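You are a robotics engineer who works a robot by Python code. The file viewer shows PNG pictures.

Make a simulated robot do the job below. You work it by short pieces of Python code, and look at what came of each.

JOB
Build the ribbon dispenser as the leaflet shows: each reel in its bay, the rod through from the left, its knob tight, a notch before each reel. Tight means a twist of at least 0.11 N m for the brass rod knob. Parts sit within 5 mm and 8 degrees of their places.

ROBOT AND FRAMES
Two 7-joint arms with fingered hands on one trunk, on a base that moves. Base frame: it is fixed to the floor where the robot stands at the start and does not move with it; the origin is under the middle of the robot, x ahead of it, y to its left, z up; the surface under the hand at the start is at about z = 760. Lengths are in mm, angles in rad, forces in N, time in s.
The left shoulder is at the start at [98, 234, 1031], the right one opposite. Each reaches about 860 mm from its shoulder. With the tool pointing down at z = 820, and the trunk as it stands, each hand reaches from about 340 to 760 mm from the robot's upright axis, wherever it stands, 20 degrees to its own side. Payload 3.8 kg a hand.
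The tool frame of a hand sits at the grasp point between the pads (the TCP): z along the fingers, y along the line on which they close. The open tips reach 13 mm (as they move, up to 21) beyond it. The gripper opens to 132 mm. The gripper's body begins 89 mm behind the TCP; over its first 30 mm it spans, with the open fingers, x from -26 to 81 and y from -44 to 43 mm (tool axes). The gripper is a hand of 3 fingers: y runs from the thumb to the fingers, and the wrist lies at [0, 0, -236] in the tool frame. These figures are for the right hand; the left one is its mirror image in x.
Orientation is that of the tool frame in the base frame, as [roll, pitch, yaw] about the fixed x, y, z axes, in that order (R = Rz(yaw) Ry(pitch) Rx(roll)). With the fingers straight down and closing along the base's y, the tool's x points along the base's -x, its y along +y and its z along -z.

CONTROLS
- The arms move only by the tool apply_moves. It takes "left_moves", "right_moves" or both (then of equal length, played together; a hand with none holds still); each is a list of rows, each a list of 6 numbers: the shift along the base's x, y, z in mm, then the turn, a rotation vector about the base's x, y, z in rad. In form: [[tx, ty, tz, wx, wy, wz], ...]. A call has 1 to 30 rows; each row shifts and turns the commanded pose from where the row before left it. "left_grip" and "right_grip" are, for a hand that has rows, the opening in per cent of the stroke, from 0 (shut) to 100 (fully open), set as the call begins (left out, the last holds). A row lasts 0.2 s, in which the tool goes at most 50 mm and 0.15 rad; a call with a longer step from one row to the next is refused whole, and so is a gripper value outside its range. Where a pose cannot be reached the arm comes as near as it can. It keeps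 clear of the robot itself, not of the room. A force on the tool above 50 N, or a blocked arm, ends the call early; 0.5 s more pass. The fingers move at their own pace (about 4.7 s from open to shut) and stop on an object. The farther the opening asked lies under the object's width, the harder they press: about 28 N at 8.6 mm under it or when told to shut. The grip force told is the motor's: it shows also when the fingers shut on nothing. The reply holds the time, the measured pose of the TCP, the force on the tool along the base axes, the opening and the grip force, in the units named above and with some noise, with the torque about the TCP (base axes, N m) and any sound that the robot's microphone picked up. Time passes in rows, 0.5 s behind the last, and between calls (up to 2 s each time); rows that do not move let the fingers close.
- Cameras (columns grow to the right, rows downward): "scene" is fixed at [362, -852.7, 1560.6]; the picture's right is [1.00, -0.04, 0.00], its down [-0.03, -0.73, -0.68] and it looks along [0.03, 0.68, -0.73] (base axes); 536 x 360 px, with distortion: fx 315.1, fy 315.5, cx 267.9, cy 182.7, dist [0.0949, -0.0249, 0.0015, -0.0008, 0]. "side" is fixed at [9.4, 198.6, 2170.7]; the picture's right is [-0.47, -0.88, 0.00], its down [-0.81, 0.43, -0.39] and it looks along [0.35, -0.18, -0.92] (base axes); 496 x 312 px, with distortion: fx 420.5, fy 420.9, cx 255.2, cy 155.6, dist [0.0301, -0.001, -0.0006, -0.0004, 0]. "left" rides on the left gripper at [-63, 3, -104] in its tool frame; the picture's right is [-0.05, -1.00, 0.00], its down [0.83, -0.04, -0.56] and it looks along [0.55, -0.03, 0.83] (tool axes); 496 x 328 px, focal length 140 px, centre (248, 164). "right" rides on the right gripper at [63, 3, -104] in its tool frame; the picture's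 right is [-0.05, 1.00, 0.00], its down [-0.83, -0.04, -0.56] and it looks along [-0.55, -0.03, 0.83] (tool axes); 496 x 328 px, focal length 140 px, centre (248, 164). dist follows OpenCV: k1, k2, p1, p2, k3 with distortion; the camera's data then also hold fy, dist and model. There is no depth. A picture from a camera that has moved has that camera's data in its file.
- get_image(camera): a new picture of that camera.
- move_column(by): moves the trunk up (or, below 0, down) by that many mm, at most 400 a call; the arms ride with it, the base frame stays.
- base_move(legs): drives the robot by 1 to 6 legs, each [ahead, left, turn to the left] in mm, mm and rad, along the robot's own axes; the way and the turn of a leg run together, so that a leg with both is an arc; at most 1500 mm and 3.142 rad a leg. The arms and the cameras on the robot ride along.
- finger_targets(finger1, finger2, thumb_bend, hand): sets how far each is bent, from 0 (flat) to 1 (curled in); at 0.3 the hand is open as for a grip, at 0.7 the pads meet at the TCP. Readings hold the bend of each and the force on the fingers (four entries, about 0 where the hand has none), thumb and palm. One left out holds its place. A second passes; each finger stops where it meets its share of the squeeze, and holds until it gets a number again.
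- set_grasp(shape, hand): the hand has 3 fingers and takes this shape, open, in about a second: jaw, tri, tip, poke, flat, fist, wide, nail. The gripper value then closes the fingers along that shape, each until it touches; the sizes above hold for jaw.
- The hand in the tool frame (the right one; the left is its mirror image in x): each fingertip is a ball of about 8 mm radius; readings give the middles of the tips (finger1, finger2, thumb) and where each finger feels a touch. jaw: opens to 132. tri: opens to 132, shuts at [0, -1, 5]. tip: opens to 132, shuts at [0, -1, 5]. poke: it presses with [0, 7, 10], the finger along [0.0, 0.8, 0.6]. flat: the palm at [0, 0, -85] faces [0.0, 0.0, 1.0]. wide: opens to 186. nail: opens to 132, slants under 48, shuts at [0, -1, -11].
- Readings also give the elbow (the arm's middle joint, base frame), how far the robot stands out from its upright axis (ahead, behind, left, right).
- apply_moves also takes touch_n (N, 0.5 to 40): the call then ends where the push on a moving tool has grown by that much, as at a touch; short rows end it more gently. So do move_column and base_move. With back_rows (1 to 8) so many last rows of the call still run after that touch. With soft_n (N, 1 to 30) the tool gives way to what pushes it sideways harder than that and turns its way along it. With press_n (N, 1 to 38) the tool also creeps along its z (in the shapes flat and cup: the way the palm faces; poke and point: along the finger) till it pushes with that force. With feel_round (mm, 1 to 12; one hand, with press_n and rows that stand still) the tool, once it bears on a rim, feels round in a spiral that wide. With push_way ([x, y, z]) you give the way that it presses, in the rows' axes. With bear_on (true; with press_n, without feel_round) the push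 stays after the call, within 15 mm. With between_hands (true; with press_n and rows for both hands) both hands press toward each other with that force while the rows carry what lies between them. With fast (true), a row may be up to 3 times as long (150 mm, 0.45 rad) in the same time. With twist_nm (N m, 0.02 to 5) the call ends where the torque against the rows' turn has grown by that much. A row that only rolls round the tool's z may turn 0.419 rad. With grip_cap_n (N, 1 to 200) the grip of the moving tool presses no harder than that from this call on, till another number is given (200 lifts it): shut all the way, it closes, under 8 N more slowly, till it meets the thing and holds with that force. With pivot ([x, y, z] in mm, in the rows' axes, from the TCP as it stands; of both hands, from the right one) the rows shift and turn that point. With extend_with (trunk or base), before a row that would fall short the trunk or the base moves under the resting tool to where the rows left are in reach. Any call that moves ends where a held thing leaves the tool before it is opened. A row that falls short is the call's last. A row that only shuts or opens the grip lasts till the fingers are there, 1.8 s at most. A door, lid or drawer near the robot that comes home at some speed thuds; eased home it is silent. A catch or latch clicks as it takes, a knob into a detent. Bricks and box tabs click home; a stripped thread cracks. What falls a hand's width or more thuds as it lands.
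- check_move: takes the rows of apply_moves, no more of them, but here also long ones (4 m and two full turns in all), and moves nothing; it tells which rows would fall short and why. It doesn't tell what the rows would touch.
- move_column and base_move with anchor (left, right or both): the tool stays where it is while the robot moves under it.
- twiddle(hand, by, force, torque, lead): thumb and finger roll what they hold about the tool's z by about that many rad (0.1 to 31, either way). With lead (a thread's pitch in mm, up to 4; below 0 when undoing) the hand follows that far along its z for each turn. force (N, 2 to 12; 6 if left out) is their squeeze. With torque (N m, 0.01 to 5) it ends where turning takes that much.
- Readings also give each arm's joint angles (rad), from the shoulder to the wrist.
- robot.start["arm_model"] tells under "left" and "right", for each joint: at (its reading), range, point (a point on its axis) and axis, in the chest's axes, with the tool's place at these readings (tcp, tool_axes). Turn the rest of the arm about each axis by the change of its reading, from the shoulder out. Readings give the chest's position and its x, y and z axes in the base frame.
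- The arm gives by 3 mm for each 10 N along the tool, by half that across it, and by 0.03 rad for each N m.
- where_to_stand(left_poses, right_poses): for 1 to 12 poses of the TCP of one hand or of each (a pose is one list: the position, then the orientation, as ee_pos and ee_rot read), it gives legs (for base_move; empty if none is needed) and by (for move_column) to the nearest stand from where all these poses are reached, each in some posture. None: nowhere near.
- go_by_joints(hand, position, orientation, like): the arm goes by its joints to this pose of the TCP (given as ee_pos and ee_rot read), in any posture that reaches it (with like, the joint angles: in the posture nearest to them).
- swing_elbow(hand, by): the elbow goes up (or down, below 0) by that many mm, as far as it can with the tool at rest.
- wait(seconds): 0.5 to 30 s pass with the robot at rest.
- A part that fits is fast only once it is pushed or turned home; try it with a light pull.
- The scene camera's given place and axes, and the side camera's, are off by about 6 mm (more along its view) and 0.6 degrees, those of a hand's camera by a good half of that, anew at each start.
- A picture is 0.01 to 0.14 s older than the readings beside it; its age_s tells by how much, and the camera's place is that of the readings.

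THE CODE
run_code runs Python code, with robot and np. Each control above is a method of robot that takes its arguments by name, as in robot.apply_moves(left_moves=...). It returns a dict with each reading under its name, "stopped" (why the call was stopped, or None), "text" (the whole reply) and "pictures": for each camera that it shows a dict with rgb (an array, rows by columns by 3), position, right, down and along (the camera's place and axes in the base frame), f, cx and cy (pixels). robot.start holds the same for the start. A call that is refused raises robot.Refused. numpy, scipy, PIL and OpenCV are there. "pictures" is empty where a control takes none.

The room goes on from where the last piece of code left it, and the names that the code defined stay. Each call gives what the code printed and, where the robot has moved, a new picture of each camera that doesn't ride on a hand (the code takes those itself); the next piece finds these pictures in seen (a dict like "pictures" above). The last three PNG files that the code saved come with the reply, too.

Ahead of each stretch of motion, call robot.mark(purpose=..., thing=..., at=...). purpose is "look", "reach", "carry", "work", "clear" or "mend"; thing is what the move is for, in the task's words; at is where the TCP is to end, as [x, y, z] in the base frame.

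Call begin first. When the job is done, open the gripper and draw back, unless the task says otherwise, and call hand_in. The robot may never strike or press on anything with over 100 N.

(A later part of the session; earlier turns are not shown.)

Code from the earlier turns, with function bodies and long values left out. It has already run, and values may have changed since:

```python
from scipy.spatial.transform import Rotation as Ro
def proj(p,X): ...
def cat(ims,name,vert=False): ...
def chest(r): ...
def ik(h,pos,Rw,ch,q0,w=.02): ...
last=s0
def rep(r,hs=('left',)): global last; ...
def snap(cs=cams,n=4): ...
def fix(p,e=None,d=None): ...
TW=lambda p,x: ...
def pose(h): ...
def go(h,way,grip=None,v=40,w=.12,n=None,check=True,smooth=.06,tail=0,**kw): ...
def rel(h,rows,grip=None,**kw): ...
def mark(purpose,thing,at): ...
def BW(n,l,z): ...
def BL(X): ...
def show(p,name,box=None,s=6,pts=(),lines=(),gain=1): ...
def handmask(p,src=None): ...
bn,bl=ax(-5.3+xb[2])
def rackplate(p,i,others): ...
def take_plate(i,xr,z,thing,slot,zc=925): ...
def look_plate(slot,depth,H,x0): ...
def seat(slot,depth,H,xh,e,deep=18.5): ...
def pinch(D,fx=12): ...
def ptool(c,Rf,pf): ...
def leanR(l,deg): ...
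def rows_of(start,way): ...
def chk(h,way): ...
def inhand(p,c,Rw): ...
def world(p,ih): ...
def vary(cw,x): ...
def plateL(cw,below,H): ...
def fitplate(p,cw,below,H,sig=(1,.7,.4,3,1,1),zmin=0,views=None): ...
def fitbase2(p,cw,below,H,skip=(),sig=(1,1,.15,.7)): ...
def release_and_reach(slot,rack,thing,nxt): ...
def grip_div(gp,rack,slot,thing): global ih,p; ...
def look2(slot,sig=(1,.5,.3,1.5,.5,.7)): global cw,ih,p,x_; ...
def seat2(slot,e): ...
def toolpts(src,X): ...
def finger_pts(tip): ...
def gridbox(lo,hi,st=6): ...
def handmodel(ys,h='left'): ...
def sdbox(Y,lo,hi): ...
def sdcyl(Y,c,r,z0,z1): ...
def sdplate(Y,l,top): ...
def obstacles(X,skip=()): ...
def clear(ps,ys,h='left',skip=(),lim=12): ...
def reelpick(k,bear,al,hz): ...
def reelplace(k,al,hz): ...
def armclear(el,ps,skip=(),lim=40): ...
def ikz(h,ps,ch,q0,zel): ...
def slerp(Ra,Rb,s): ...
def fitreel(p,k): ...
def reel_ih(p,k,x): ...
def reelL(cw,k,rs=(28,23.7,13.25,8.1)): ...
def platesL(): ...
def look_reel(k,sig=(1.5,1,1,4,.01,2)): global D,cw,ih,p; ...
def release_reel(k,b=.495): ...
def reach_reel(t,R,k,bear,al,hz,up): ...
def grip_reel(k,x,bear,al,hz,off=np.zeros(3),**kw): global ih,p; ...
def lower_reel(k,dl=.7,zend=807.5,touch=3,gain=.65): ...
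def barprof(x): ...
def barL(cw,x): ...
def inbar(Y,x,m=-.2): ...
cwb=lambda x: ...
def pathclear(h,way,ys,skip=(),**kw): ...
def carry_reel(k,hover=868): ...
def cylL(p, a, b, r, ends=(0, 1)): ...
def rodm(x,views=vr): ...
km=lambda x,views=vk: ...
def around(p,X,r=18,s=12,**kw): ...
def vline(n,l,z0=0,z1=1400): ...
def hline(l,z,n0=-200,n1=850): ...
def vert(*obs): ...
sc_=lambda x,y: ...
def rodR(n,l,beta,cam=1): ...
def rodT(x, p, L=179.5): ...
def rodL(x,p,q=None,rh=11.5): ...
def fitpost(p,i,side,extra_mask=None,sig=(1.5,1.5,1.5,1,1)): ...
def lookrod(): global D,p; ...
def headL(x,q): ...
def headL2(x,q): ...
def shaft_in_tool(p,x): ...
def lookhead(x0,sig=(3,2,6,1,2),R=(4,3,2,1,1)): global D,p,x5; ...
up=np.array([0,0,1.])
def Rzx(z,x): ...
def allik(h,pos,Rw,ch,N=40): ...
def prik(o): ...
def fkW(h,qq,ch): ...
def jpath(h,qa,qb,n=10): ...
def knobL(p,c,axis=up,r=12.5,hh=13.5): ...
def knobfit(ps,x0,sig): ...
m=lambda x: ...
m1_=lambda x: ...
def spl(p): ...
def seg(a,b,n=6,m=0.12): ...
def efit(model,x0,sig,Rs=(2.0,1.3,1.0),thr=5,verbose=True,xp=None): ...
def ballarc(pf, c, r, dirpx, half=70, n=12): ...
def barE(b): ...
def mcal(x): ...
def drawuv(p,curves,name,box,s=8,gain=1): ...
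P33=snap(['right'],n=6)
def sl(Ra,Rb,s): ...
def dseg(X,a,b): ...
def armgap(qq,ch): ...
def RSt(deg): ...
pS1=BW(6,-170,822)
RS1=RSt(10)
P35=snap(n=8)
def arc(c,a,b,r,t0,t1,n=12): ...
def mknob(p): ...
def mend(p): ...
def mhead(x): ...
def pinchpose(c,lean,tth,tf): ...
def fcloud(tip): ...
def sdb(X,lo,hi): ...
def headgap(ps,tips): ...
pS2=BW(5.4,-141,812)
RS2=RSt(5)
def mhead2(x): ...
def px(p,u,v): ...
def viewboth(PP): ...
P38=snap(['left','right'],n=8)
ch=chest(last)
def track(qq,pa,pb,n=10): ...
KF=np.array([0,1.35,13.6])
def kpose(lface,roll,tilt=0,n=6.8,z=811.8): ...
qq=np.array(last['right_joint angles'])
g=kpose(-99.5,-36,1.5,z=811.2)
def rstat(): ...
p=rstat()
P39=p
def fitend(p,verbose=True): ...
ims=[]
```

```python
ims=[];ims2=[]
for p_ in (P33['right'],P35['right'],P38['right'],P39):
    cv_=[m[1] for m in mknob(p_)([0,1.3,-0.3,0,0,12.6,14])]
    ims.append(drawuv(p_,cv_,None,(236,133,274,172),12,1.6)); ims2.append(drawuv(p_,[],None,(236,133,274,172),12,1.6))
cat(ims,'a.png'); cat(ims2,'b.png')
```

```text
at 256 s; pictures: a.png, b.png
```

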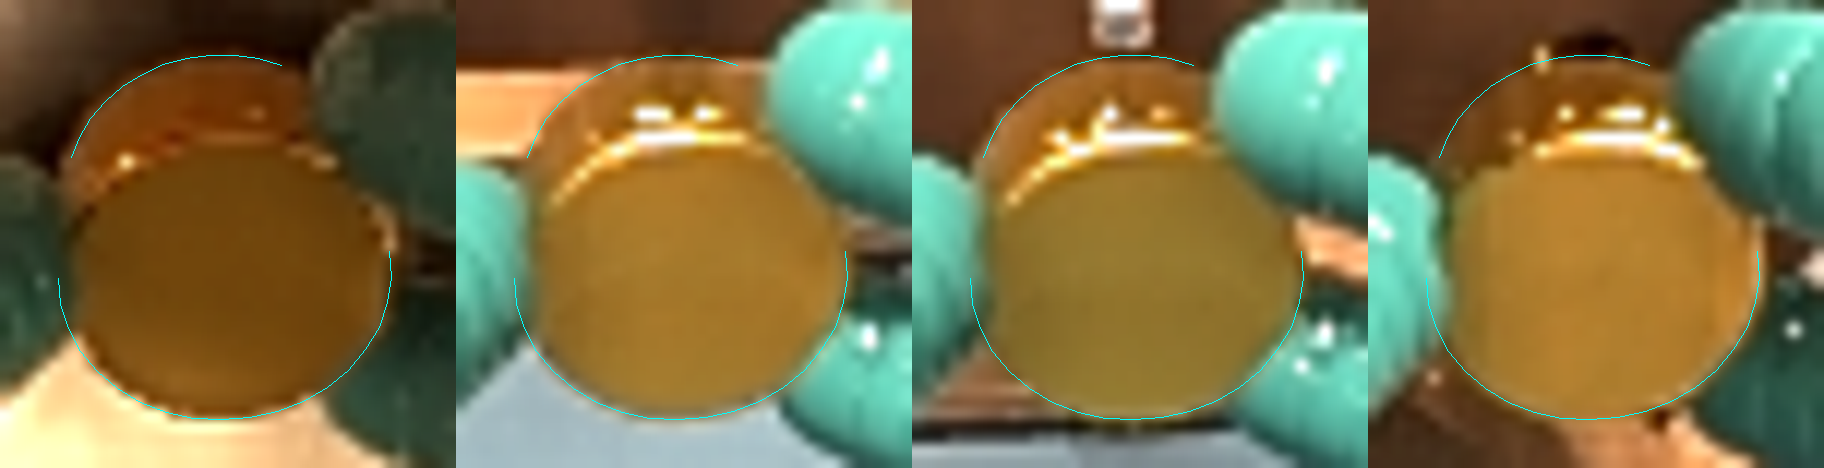

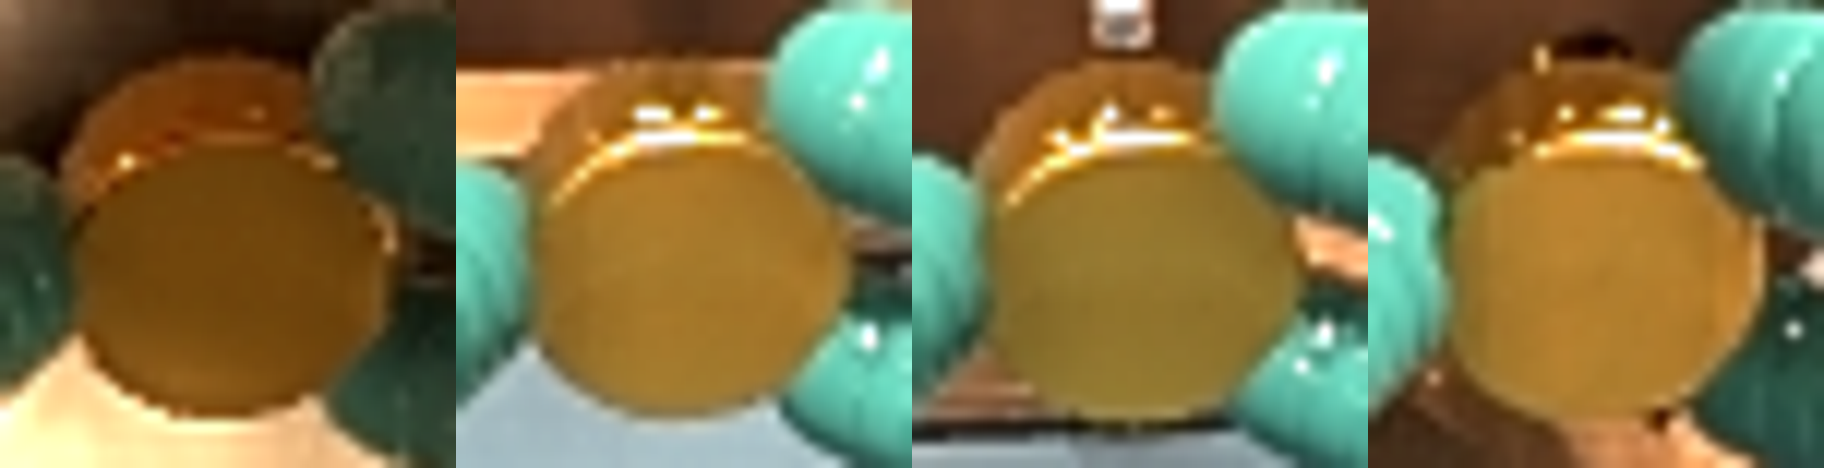

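```python
mark('work','knob',pose('right')[0]+7*bl)
steps=[1.2*bl+0.15*bn+0.35*up]*2+[0.6*bl]*20
r=rel('right',[list(s)+[0,0,0] for s in steps],touch_n=1.6)
p=rstat()
show(p,'a.png',(178,60,318,200),7,gain=1.2)
```

```text
t 259.0 stopped: stopped in row 11 (right hand): the force on the tool changed by as much as was asked; the commanded pose now lies on the row's line, as far along as the tool got
   left_touch : [None, [10.1, 17.6, 7.6], [1.3, -4.0, 3.8]]
   right_touch : [[8.3, 12.4, 4.4], [-7.7, 11.5, 4.4], [0.0, -10.7, 3.2]]
   right joints allow a turn about the tool's z of : [4.712, -1.745]
   stops so far : 1
   stopped in row 11 (right hand) : the force on the tool changed by as much as was asked; the commanded pose now lies on the row's line, as far along as the tool got
   right NL [553.8 230.1 810. ] xyz [584.7, 133.5, 810.0] rot [1.62, -0.948, 3.002] F [0.9, -0.4, -0.4] M [0.01, -0.01, -0.01] w 17.7 g 20.3
     tips [[12.5, 14.7, 4.8], [-12.5, 16.1, 5.2], [0.1, -17.1, 3.9]] ff [9.8, 10.3, 0.0, 0.0, 18.0, 0.1] bend [0.66, 0.66, 0.65] q [1.969, 0.175, -1.805, 1.093, -2.035, -0.531, -1.745] elbow [ 493.9 -258.5  960.5]
knob face [  7.68 -93.05 810.21] axis [ 0.004  1.    -0.029] roll -35.6 gap 10.4 FR [ 0.9 -0.3 -0.4] FL [-0.4  0.2 -0.7] MR [ 0.011 -0.009 -0.01 ] ML [-0.023  0.028 -0.06 ]
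at 259 s; pictures: scene, side, a.png
```

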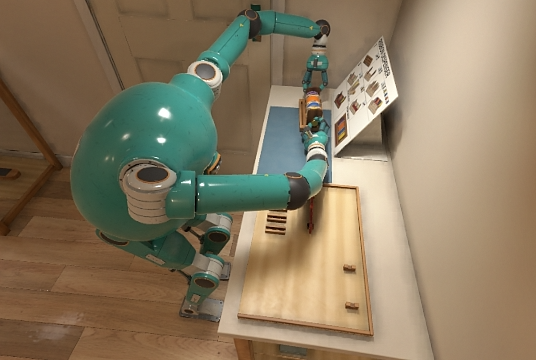

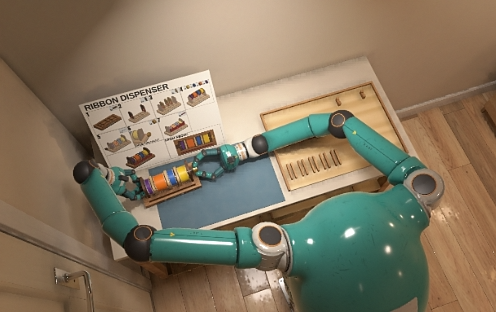

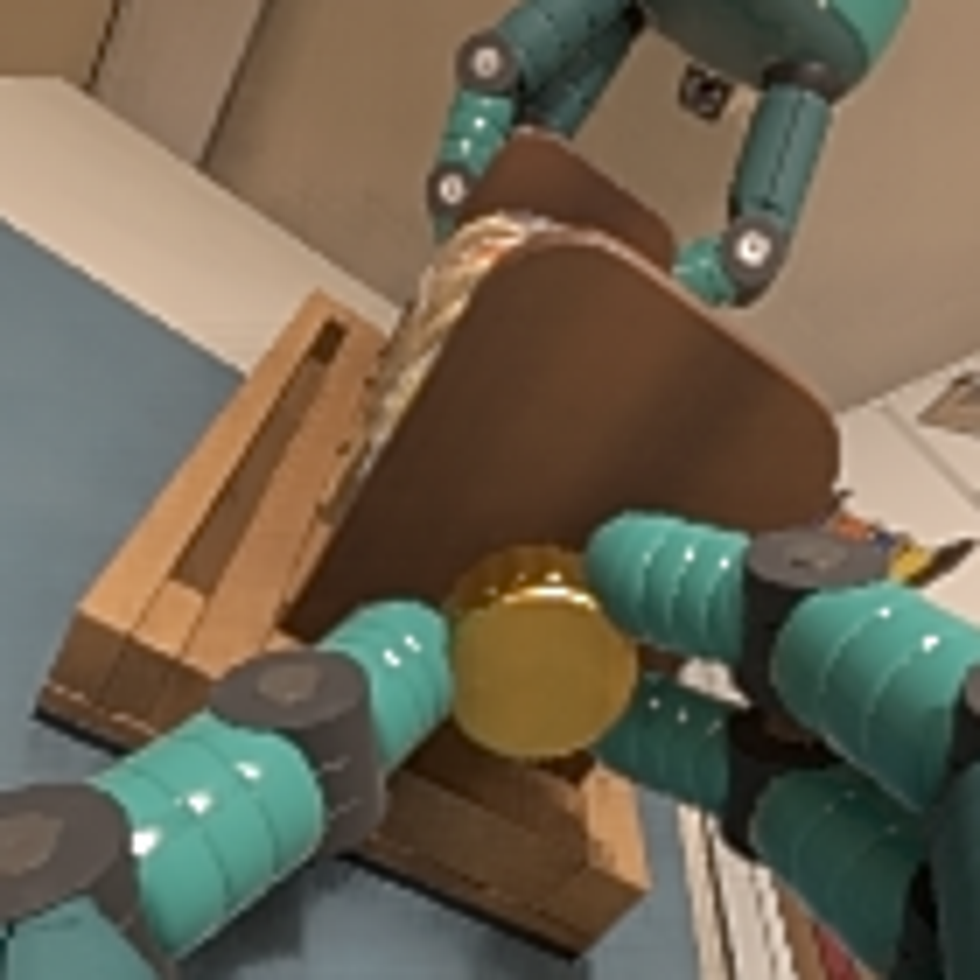

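```python
mark('work','knob',pose('right')[0]+2*bl)
r=rel('right',[[0]*6]*6,press_n=3)
p=rstat()
P40=snap(['left','side','scene'],n=8); P40['right']=p
def view3(PP):
    p=PP['left']; pf=fix(p); print('L tcp',BL(p['tcp']),[None if t is None else BL(TW(p,np.array(t))).round(1) for t in last.get('left_touch') or []],last['left_finger forces'])
    Ls=[proj(pf,L_) for L_ in cylL(p,BW(7.15,84.6,811.75),BW(7.15,97,811.75),11.5)]
    cat([drawuv(p,Ls,None,(198,125,298,225),6,2),drawuv(PP['right'],[],None,(190,85,310,205),5,1.3),around(PP['side'],BW(6,-90,812),r=15,s=20)],'a.png')
view3(P40)
```

```text
t 260.5 stopped: None
   left_mean force : [-0.42, 0.23, 0.18]
   left_touch : [None, [9.9, 18.1, 8.2], [0.8, -4.6, 4.2]]
   right_mean force : [0.71, 0.03, -0.26]
   right_touch : [[7.7, 12.7, 3.8], [-8.4, 12.3, 3.8], [1.0, -11.2, 2.6]]
   right joints allow a turn about the tool's z of : [4.712, -1.745]
   stops so far : 1
   right NL [552.1 235.6 810.9] xyz [583.9, 139.2, 810.9] rot [1.62, -0.951, 3.002] F [1.2, -1.0, -0.2] M [0.06, 0.03, -0.01] w 17.8 g 20.3
     tips [[12.5, 14.7, 4.8], [-12.5, 16.1, 5.2], [0.1, -17.1, 3.9]] ff [10.4, 10.4, 0.1, 0.0, 18.3, 0.1] bend [0.66, 0.66, 0.65] q [1.972, 0.154, -1.808, 1.065, -2.039, -0.534, -1.731] elbow [ 491.3 -250.   958.9]
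knob face [  6.9  -87.05 811.09] axis [ 0.004  1.    -0.029] roll -35.5 gap 13.3 FR [ 0.7  0.1 -0.3] FL [-0.4  0.2  0.2] MR [ 0.057  0.036 -0.01 ] ML [ 0.02   0.002 -0.02 ]
L tcp [ 15.09  97.12 815.56] [None, array([ -5.4,  90.6, 810.1]), array([ 19.1,  93.4, 812.5])] [0.3, 8.9, 0.0, 0.1, 8.4, 0.0]
at 260 s; pictures: scene, side, a.png
```

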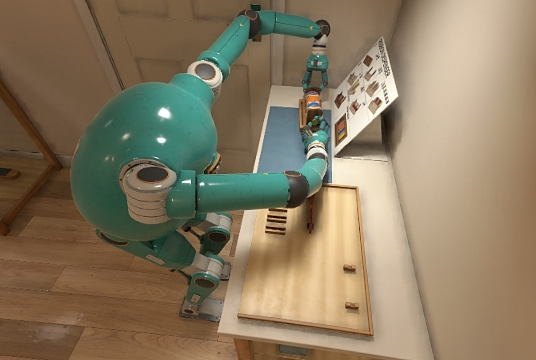

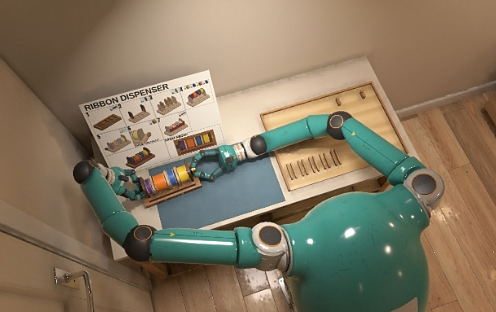

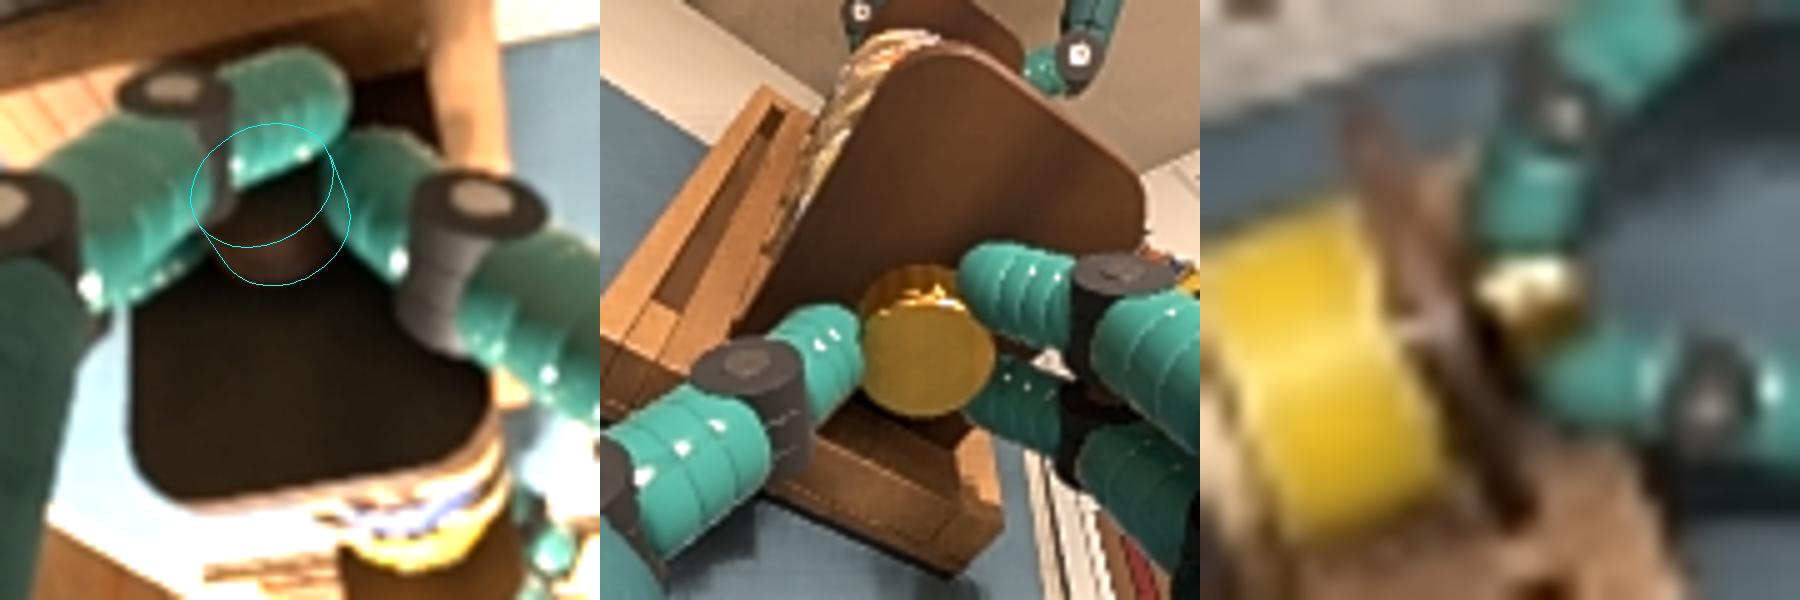

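```python
mark('work','knob',pose('right')[0]+2*bl)
r=rel('right',[[0]*6]*6,press_n=3)
p=rstat()
P40=snap(['left','side','scene'],n=8); P40['right']=p
view3(P40)
```

```text
t 261.8 stopped: None
   left_mean force : [-0.28, 2.06, 0.2]
   left_touch : [[-2.5, 4.3, 8.4], [10.5, 18.8, 7.8], [1.8, -2.8, 4.5]]
   right_mean force : [-0.02, -2.25, 0.44]
   right_touch : [[7.8, 12.6, 4.5], [-8.1, 12.2, 4.9], [0.1, -11.3, 3.3]]
   right joints allow a turn about the tool's z of : [4.712, -1.745]
   stops so far : 1
   right NL [554.3 236.4 810.1] xyz [586.2, 139.6, 810.1] rot [1.618, -0.951, 3.004] F [0.9, -3.1, 0.3] M [0.05, -0.01, -0.06] w 17.4 g 20.5
     tips [[12.5, 14.7, 4.8], [-12.5, 16.1, 5.2], [0.1, -17.1, 3.9]] ff [10.8, 10.9, 0.0, 0.0, 18.9, 0.0] bend [0.66, 0.65, 0.65] q [1.97, 0.147, -1.808, 1.056, -2.04, -0.536, -1.73] elbow [ 489.6 -251.9  956.3]
knob face [  8.46 -86.49 810.24] axis [ 0.005  1.    -0.028] roll -35.6 gap 13.3 FR [ 0.2 -2.2  0.4] FL [-0.5  2.   0.2] MR [ 0.051 -0.005 -0.06 ] ML [ 0.049  0.015 -0.1  ]
L tcp [ 15.24  98.88 816.16] [array([ 11.7,  98.9, 807. ]), array([ -6.1,  92.2, 811.2]), array([ 17.2,  94.7, 813. ])] [0.5, 8.9, 0.0, 0.1, 8.5, 0.0]
at 262 s; pictures: scene, side, a.png
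```

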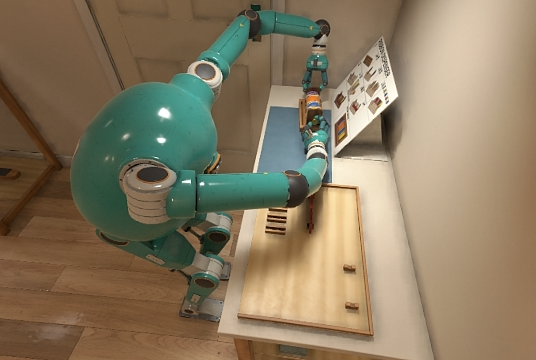

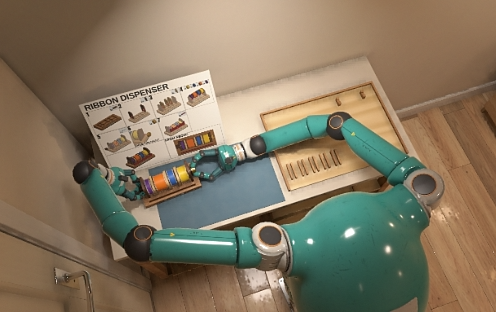

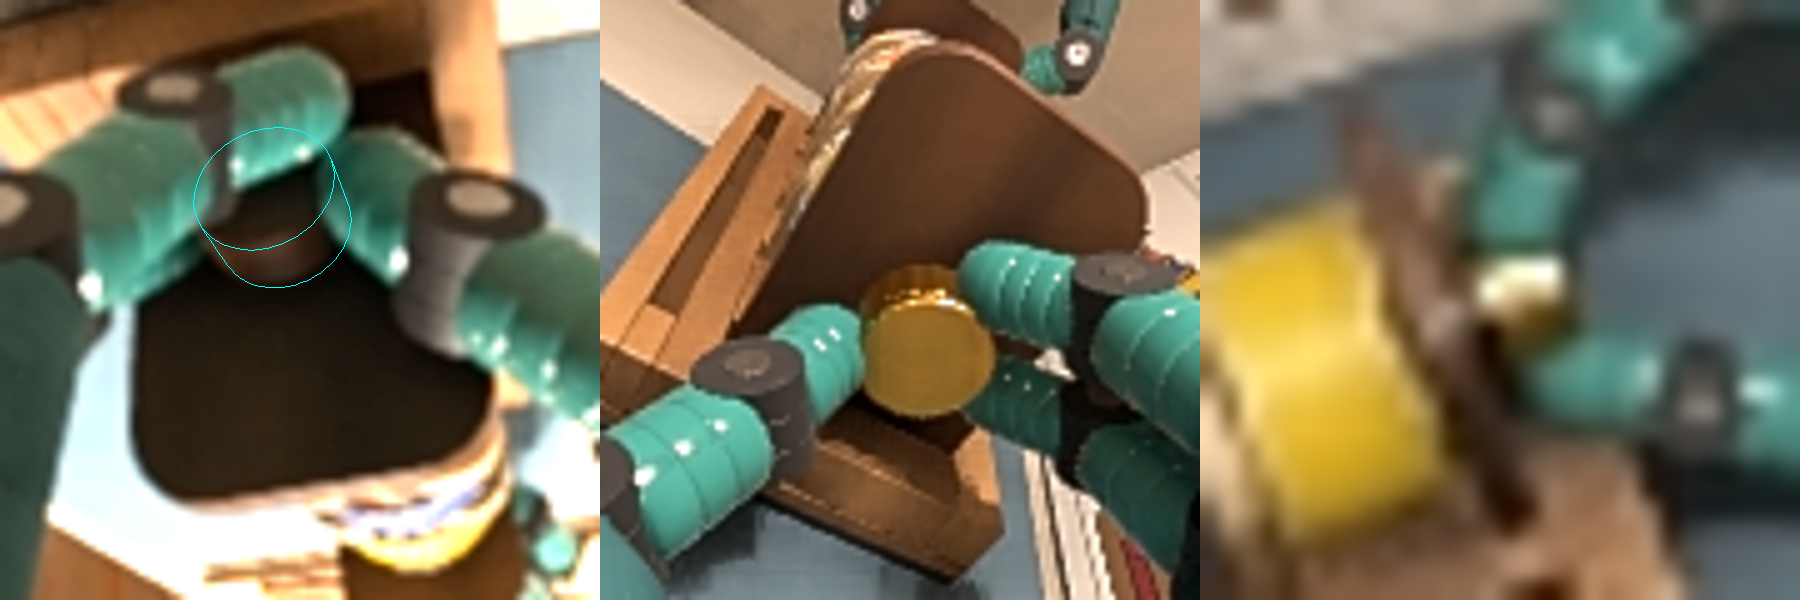

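```python
def turnrows(deg,n):
    pR,RR=pose('right'); a=RR[:,2]; c=RR@np.array([0,1.4,0]); rows=[]; prev=np.zeros(3)
    for i in range(1,n+1):
        Rk=Ro.from_rotvec(a*np.radians(deg)*i/n).as_matrix(); d=c-Rk@c
        rows.append(list(d-prev)+list(a*np.radians(deg)/n)); prev=d
    return rows
mark('work','knob',pose('right')[0])
rows=np.array(turnrows(28,5)); rows[:,:3]+=(-0.7*bn+0.5*up)/5
r=rel('right',rows.tolist(),press_n=2.5,twist_nm=0.12)
p=rstat()
P41=snap(['left','side','scene'],n=8); P41['right']=p
view3(P41)
```

```text
t 263.3 stopped: None
   left_touch : [[-3.4, 4.0, 9.2], [10.8, 18.7, 7.9], [0.7, -3.5, 4.0]]
   right_touch : [[7.9, 12.0, 5.3], [-7.9, 11.2, 3.9], [-0.5, -10.9, 2.8]]
   right joints allow a turn about the tool's z of : [4.189, -2.094]
   stops so far : 1
   right NL [552.3 237.3 811.2] xyz [584.4, 140.8, 811.2] rot [1.748, -1.434, 2.868] F [0.7, -0.9, -0.6] M [-0.03, 0.0, -0.04] w 17.4 g 20.2
     tips [[12.1, 14.9, 5.3], [-12.5, 16.1, 5.2], [0.1, -17.1, 3.9]] ff [10.7, 11.1, 0.0, 0.1, 19.0, 0.1] bend [0.66, 0.66, 0.65] q [2.0, 0.14, -1.861, 1.061, -1.958, -0.571, -1.274] elbow [ 486.1 -250.2  965.6]
knob face [  6.87 -86.08 810.57] axis [ 0.002  1.    -0.024] roll -7.7 gap 15.6 FR [ 0.8 -0.8 -0.6] FL [-0.4  1.6 -1. ] MR [-0.03  -0.003 -0.04 ] ML [ 0.027  0.033 -0.08 ]
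L tcp [ 15.24  98.81 816.04] [array([ 12.3,  99.2, 805.9]), array([ -6.1,  91.8, 811.1]), array([ 18.2,  95.6, 813. ])] [0.4, 9.1, 0.0, 0.0, 8.4, 0.0]
at 263 s; pictures: scene, side, a.png
```

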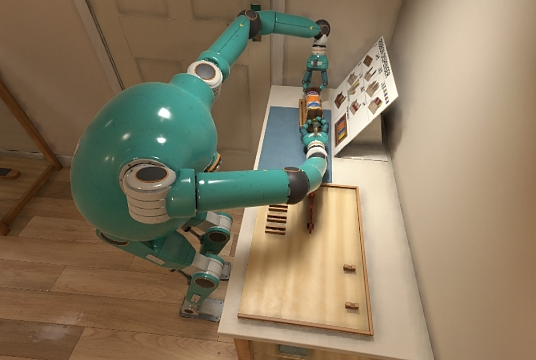

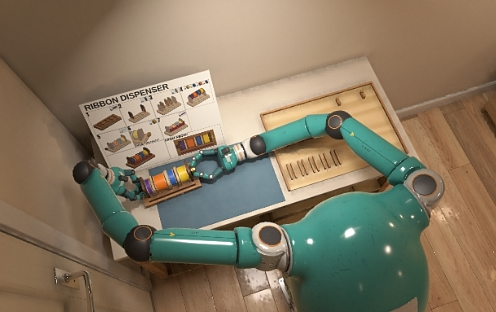

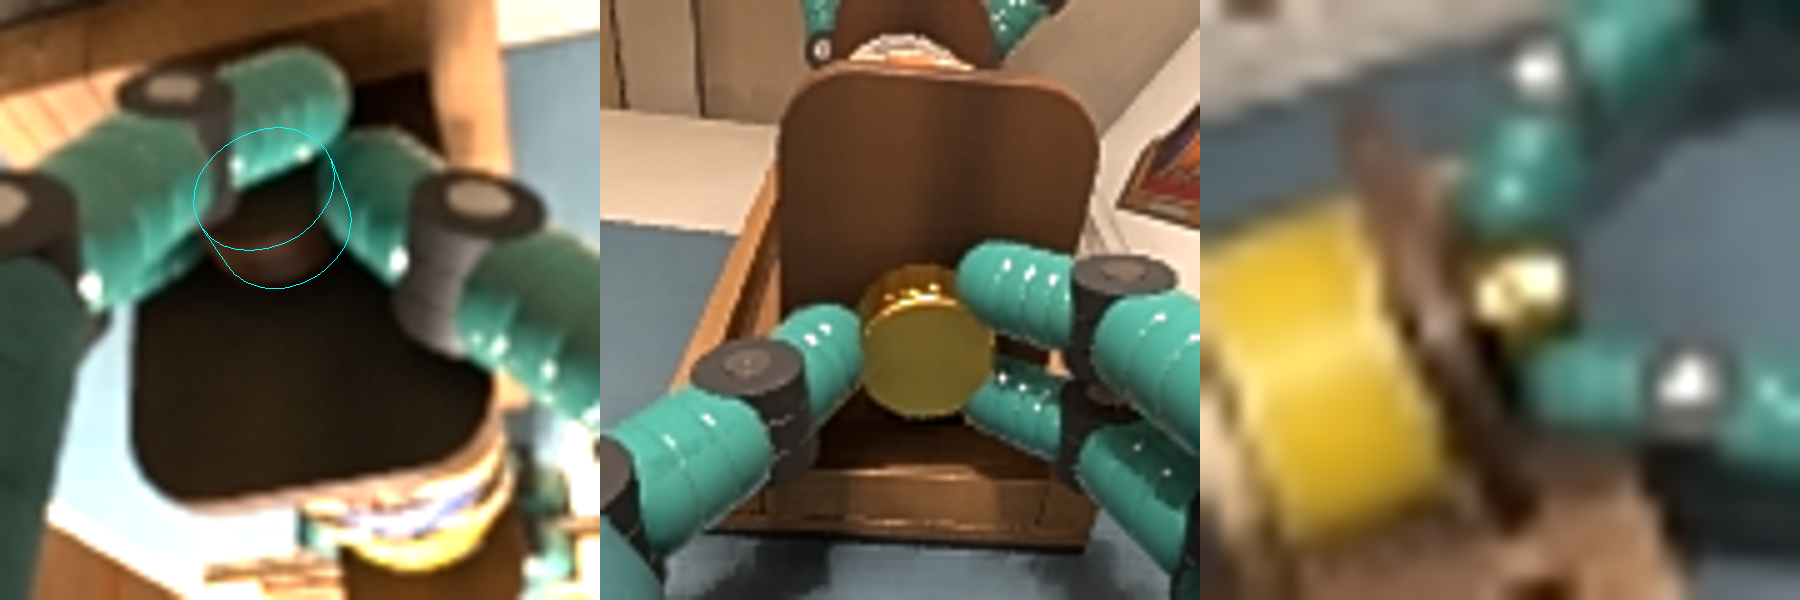

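```python
mark('work','knob',pose('right')[0])
r=robot.twiddle(hand='right',by=0.45,force=6); rep(r,('right',))
print(r['text'][-900:])
p=rstat()
P42=snap(['left','side','scene'],n=8); P42['right']=p
view3(P42)
```

```text
t 267.2 stopped: None
   left_mean force : [-0.26, 1.22, 0.12]
   left_touch : [[-4.4, 4.2, 9.0], [10.7, 19.4, 8.6], [0.7, -2.7, 4.1]]
   right_mean force : [0.33, -1.36, 0.0]
   stops so far : 1
   fingers rolled : 0.454
   strokes : 1
   right NL [550.8 238.2 812. ] xyz [583.1, 142.0, 812.0] rot [-1.64, -1.256, -0.033] F [0.3, -1.1, 0.4] M [-0.05, 0.0, -0.03] w 26.0 g 0.1
     tips [[11.5, 21.5, 4.8], [-12.1, 22.0, 5.4], [-0.1, -23.5, 3.9]] ff [0.1, 0.1, 0.0, 0.0, 0.0, 0.1] bend [0.62, 0.62, 0.62] q [2.0, 0.138, -1.862, 1.059, -1.955, -0.574, -0.829] elbow [ 491.8 -244.6  965.7]
782, -1.6, 1.105, -0.787, 1.489, -0.651]
left_elbow: [344.5, 354.3, 1091.1]
right_ee_pos: [583.1, 142.0, 812.0]
right_ee_rot: [-1.64, -1.256, -0.033]
right_wrist_force: [0.3, -1.1, 0.4]
right_mean force: [0.33, -1.36, 0.0]
right_wrist_torque: [-0.05, 0.0, -0.03]
right_width: 26.0
right_grasp_force: 0.1
right_shape: tip
right_bend: [0.62, 0.62, 0.62]
right_finger forces: [0.1, 0.1, 0.0, 0.0, 0.0, 0.1]
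right_fingertips: [[11.5, 21.5, 4.8], [-12.1, 22.0, 5.4], [-0.1, -23.5, 3.9]]
right_joint angles: [2.0, 0.138, -1.862, 1.059, -1.955, -0.574, -0.829]
right_elbow: [443.5, -324.0, 965.7]
trunk travel left (down, up): [-329.0, 153.0]
robot x, y, heading: [73.0, -147.0, -0.142]
stands out: [533.0, 282.0, 711.0, 314.0]
chest position: [120.7, -154.6, 1027.5]
chest axes: [[0.8512, -0.1233, -0.5101], [0.1434, 0.9897, 0.0], [0.5048, -0.0731, 0.8601]]
stops so far: 1
fingers rolled: 0.454
strokes: 1
knob face [  5.93 -85.84 810.8 ] axis [ 0.003  1.    -0.022] roll 18.0 gap 16.0 FR [ 0.5 -1.3  0. ] FL [-0.4  1.2  0.1] MR [-0.05  -0.005 -0.03 ] ML [ 0.024 -0.038 -0.04 ]
L tcp [ 14.46  97.8  816.2 ] [array([ 11.6,  99.2, 805.8]), array([ -7.5,  90.8, 810.5]), array([ 16.7,  94.7, 813. ])] [0.5, 8.8, 0.0, 0.1, 8.5, 0.0]
at 267 s; pictures: scene, side, a.png
```

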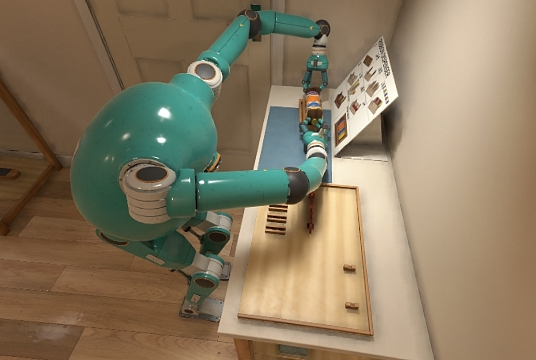

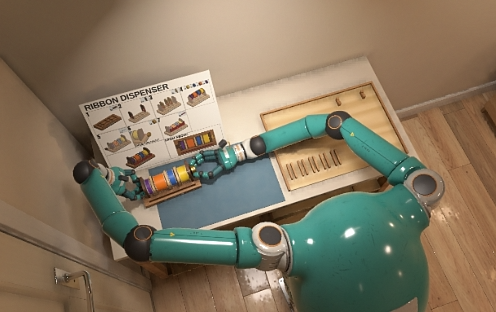

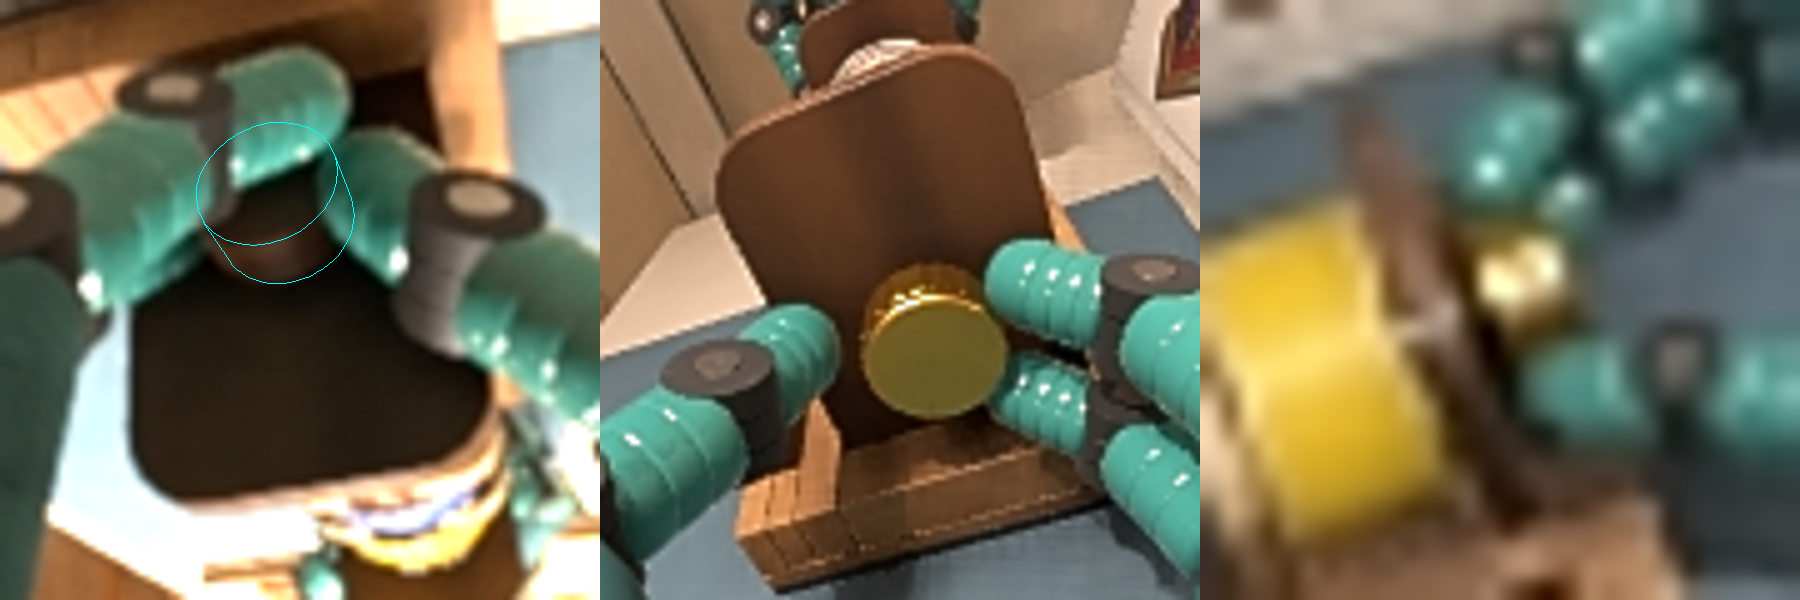

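```python
ims=[]
for p_ in (P40['right'],P41['right'],P42['right']):
    x_,cv_=fitend(p_); ims.append(drawuv(p_,cv_,None,(180,80,330,230),4,1.2))
    _=efit(mknob(p_),[0,1.5,0.0,0,0,12.6,14],[1,1.5,1.5,3,3,0.1,0.3])
cat(ims,'a.png')
show(P42['right'],'b.png',(230,130,400,280),8,gain=1.3)
print(clear(pose('right'),(22,22,23),'right',lim=12))
cat([around(P42['scene'],BW(6,-120,812),r=24,s=16),around(P42['side'],BW(6,-60,812),r=48,s=8,lines=[np.array([BW(-48,-101,784),BW(48,-101,784),BW(48,101,784),BW(-48,101,784),BW(-48,-101,784)])])],'c.png')
```

```text
fit [  1.04   0.78  -0.97   6.04 -82.7  -82.37 855.58  28.73   0.24] 
 sd [0.07 0.2  0.18 0.15 0.25 1.65 0.2  0.09 0.08] n 59 med 0.38
fit [-0.07  1.57 -0.99  0.09 -1.24 12.63 14.01] 
 sd [0.56 0.17 0.72 2.35 1.42 0.09 0.28] n 30 med 0.33
fit [  0.47   2.72  -0.12   6.4  -82.19 -85.43 854.9   28.69   0.08] 
 sd [0.29 0.3  0.3  0.29 0.27 0.71 0.28 0.1  0.16] n 50 med 0.39
fit [-0.05  1.62 -0.51 -1.42 -2.71 12.61 14.05] 
 sd [0.58 0.19 0.73 2.42 1.5  0.09 0.28] n 30 med 0.36
fit [  0.56   0.21  -0.55   6.24 -82.56 -82.01 855.32  28.64   0.05] 
 sd [0.26 0.37 0.28 0.25 0.23 0.68 0.25 0.09 0.37] n 42 med 0.39
fit [ 0.25  3.32 -2.33  2.26 -1.05 12.7  13.98] 
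 sd [0.52 0.14 0.7  2.24 1.29 0.09 0.27] n 32 med 0.37
[(-0.3, 'f2', 'base'), (4.5, 'f1', 'plate4'), (5.0, 'f2', 'plate4'), (5.3, 'th', 'plate4'), (7.9, 'box', 'table')]
at 267 s; pictures: a.png, b.png, c.png
```

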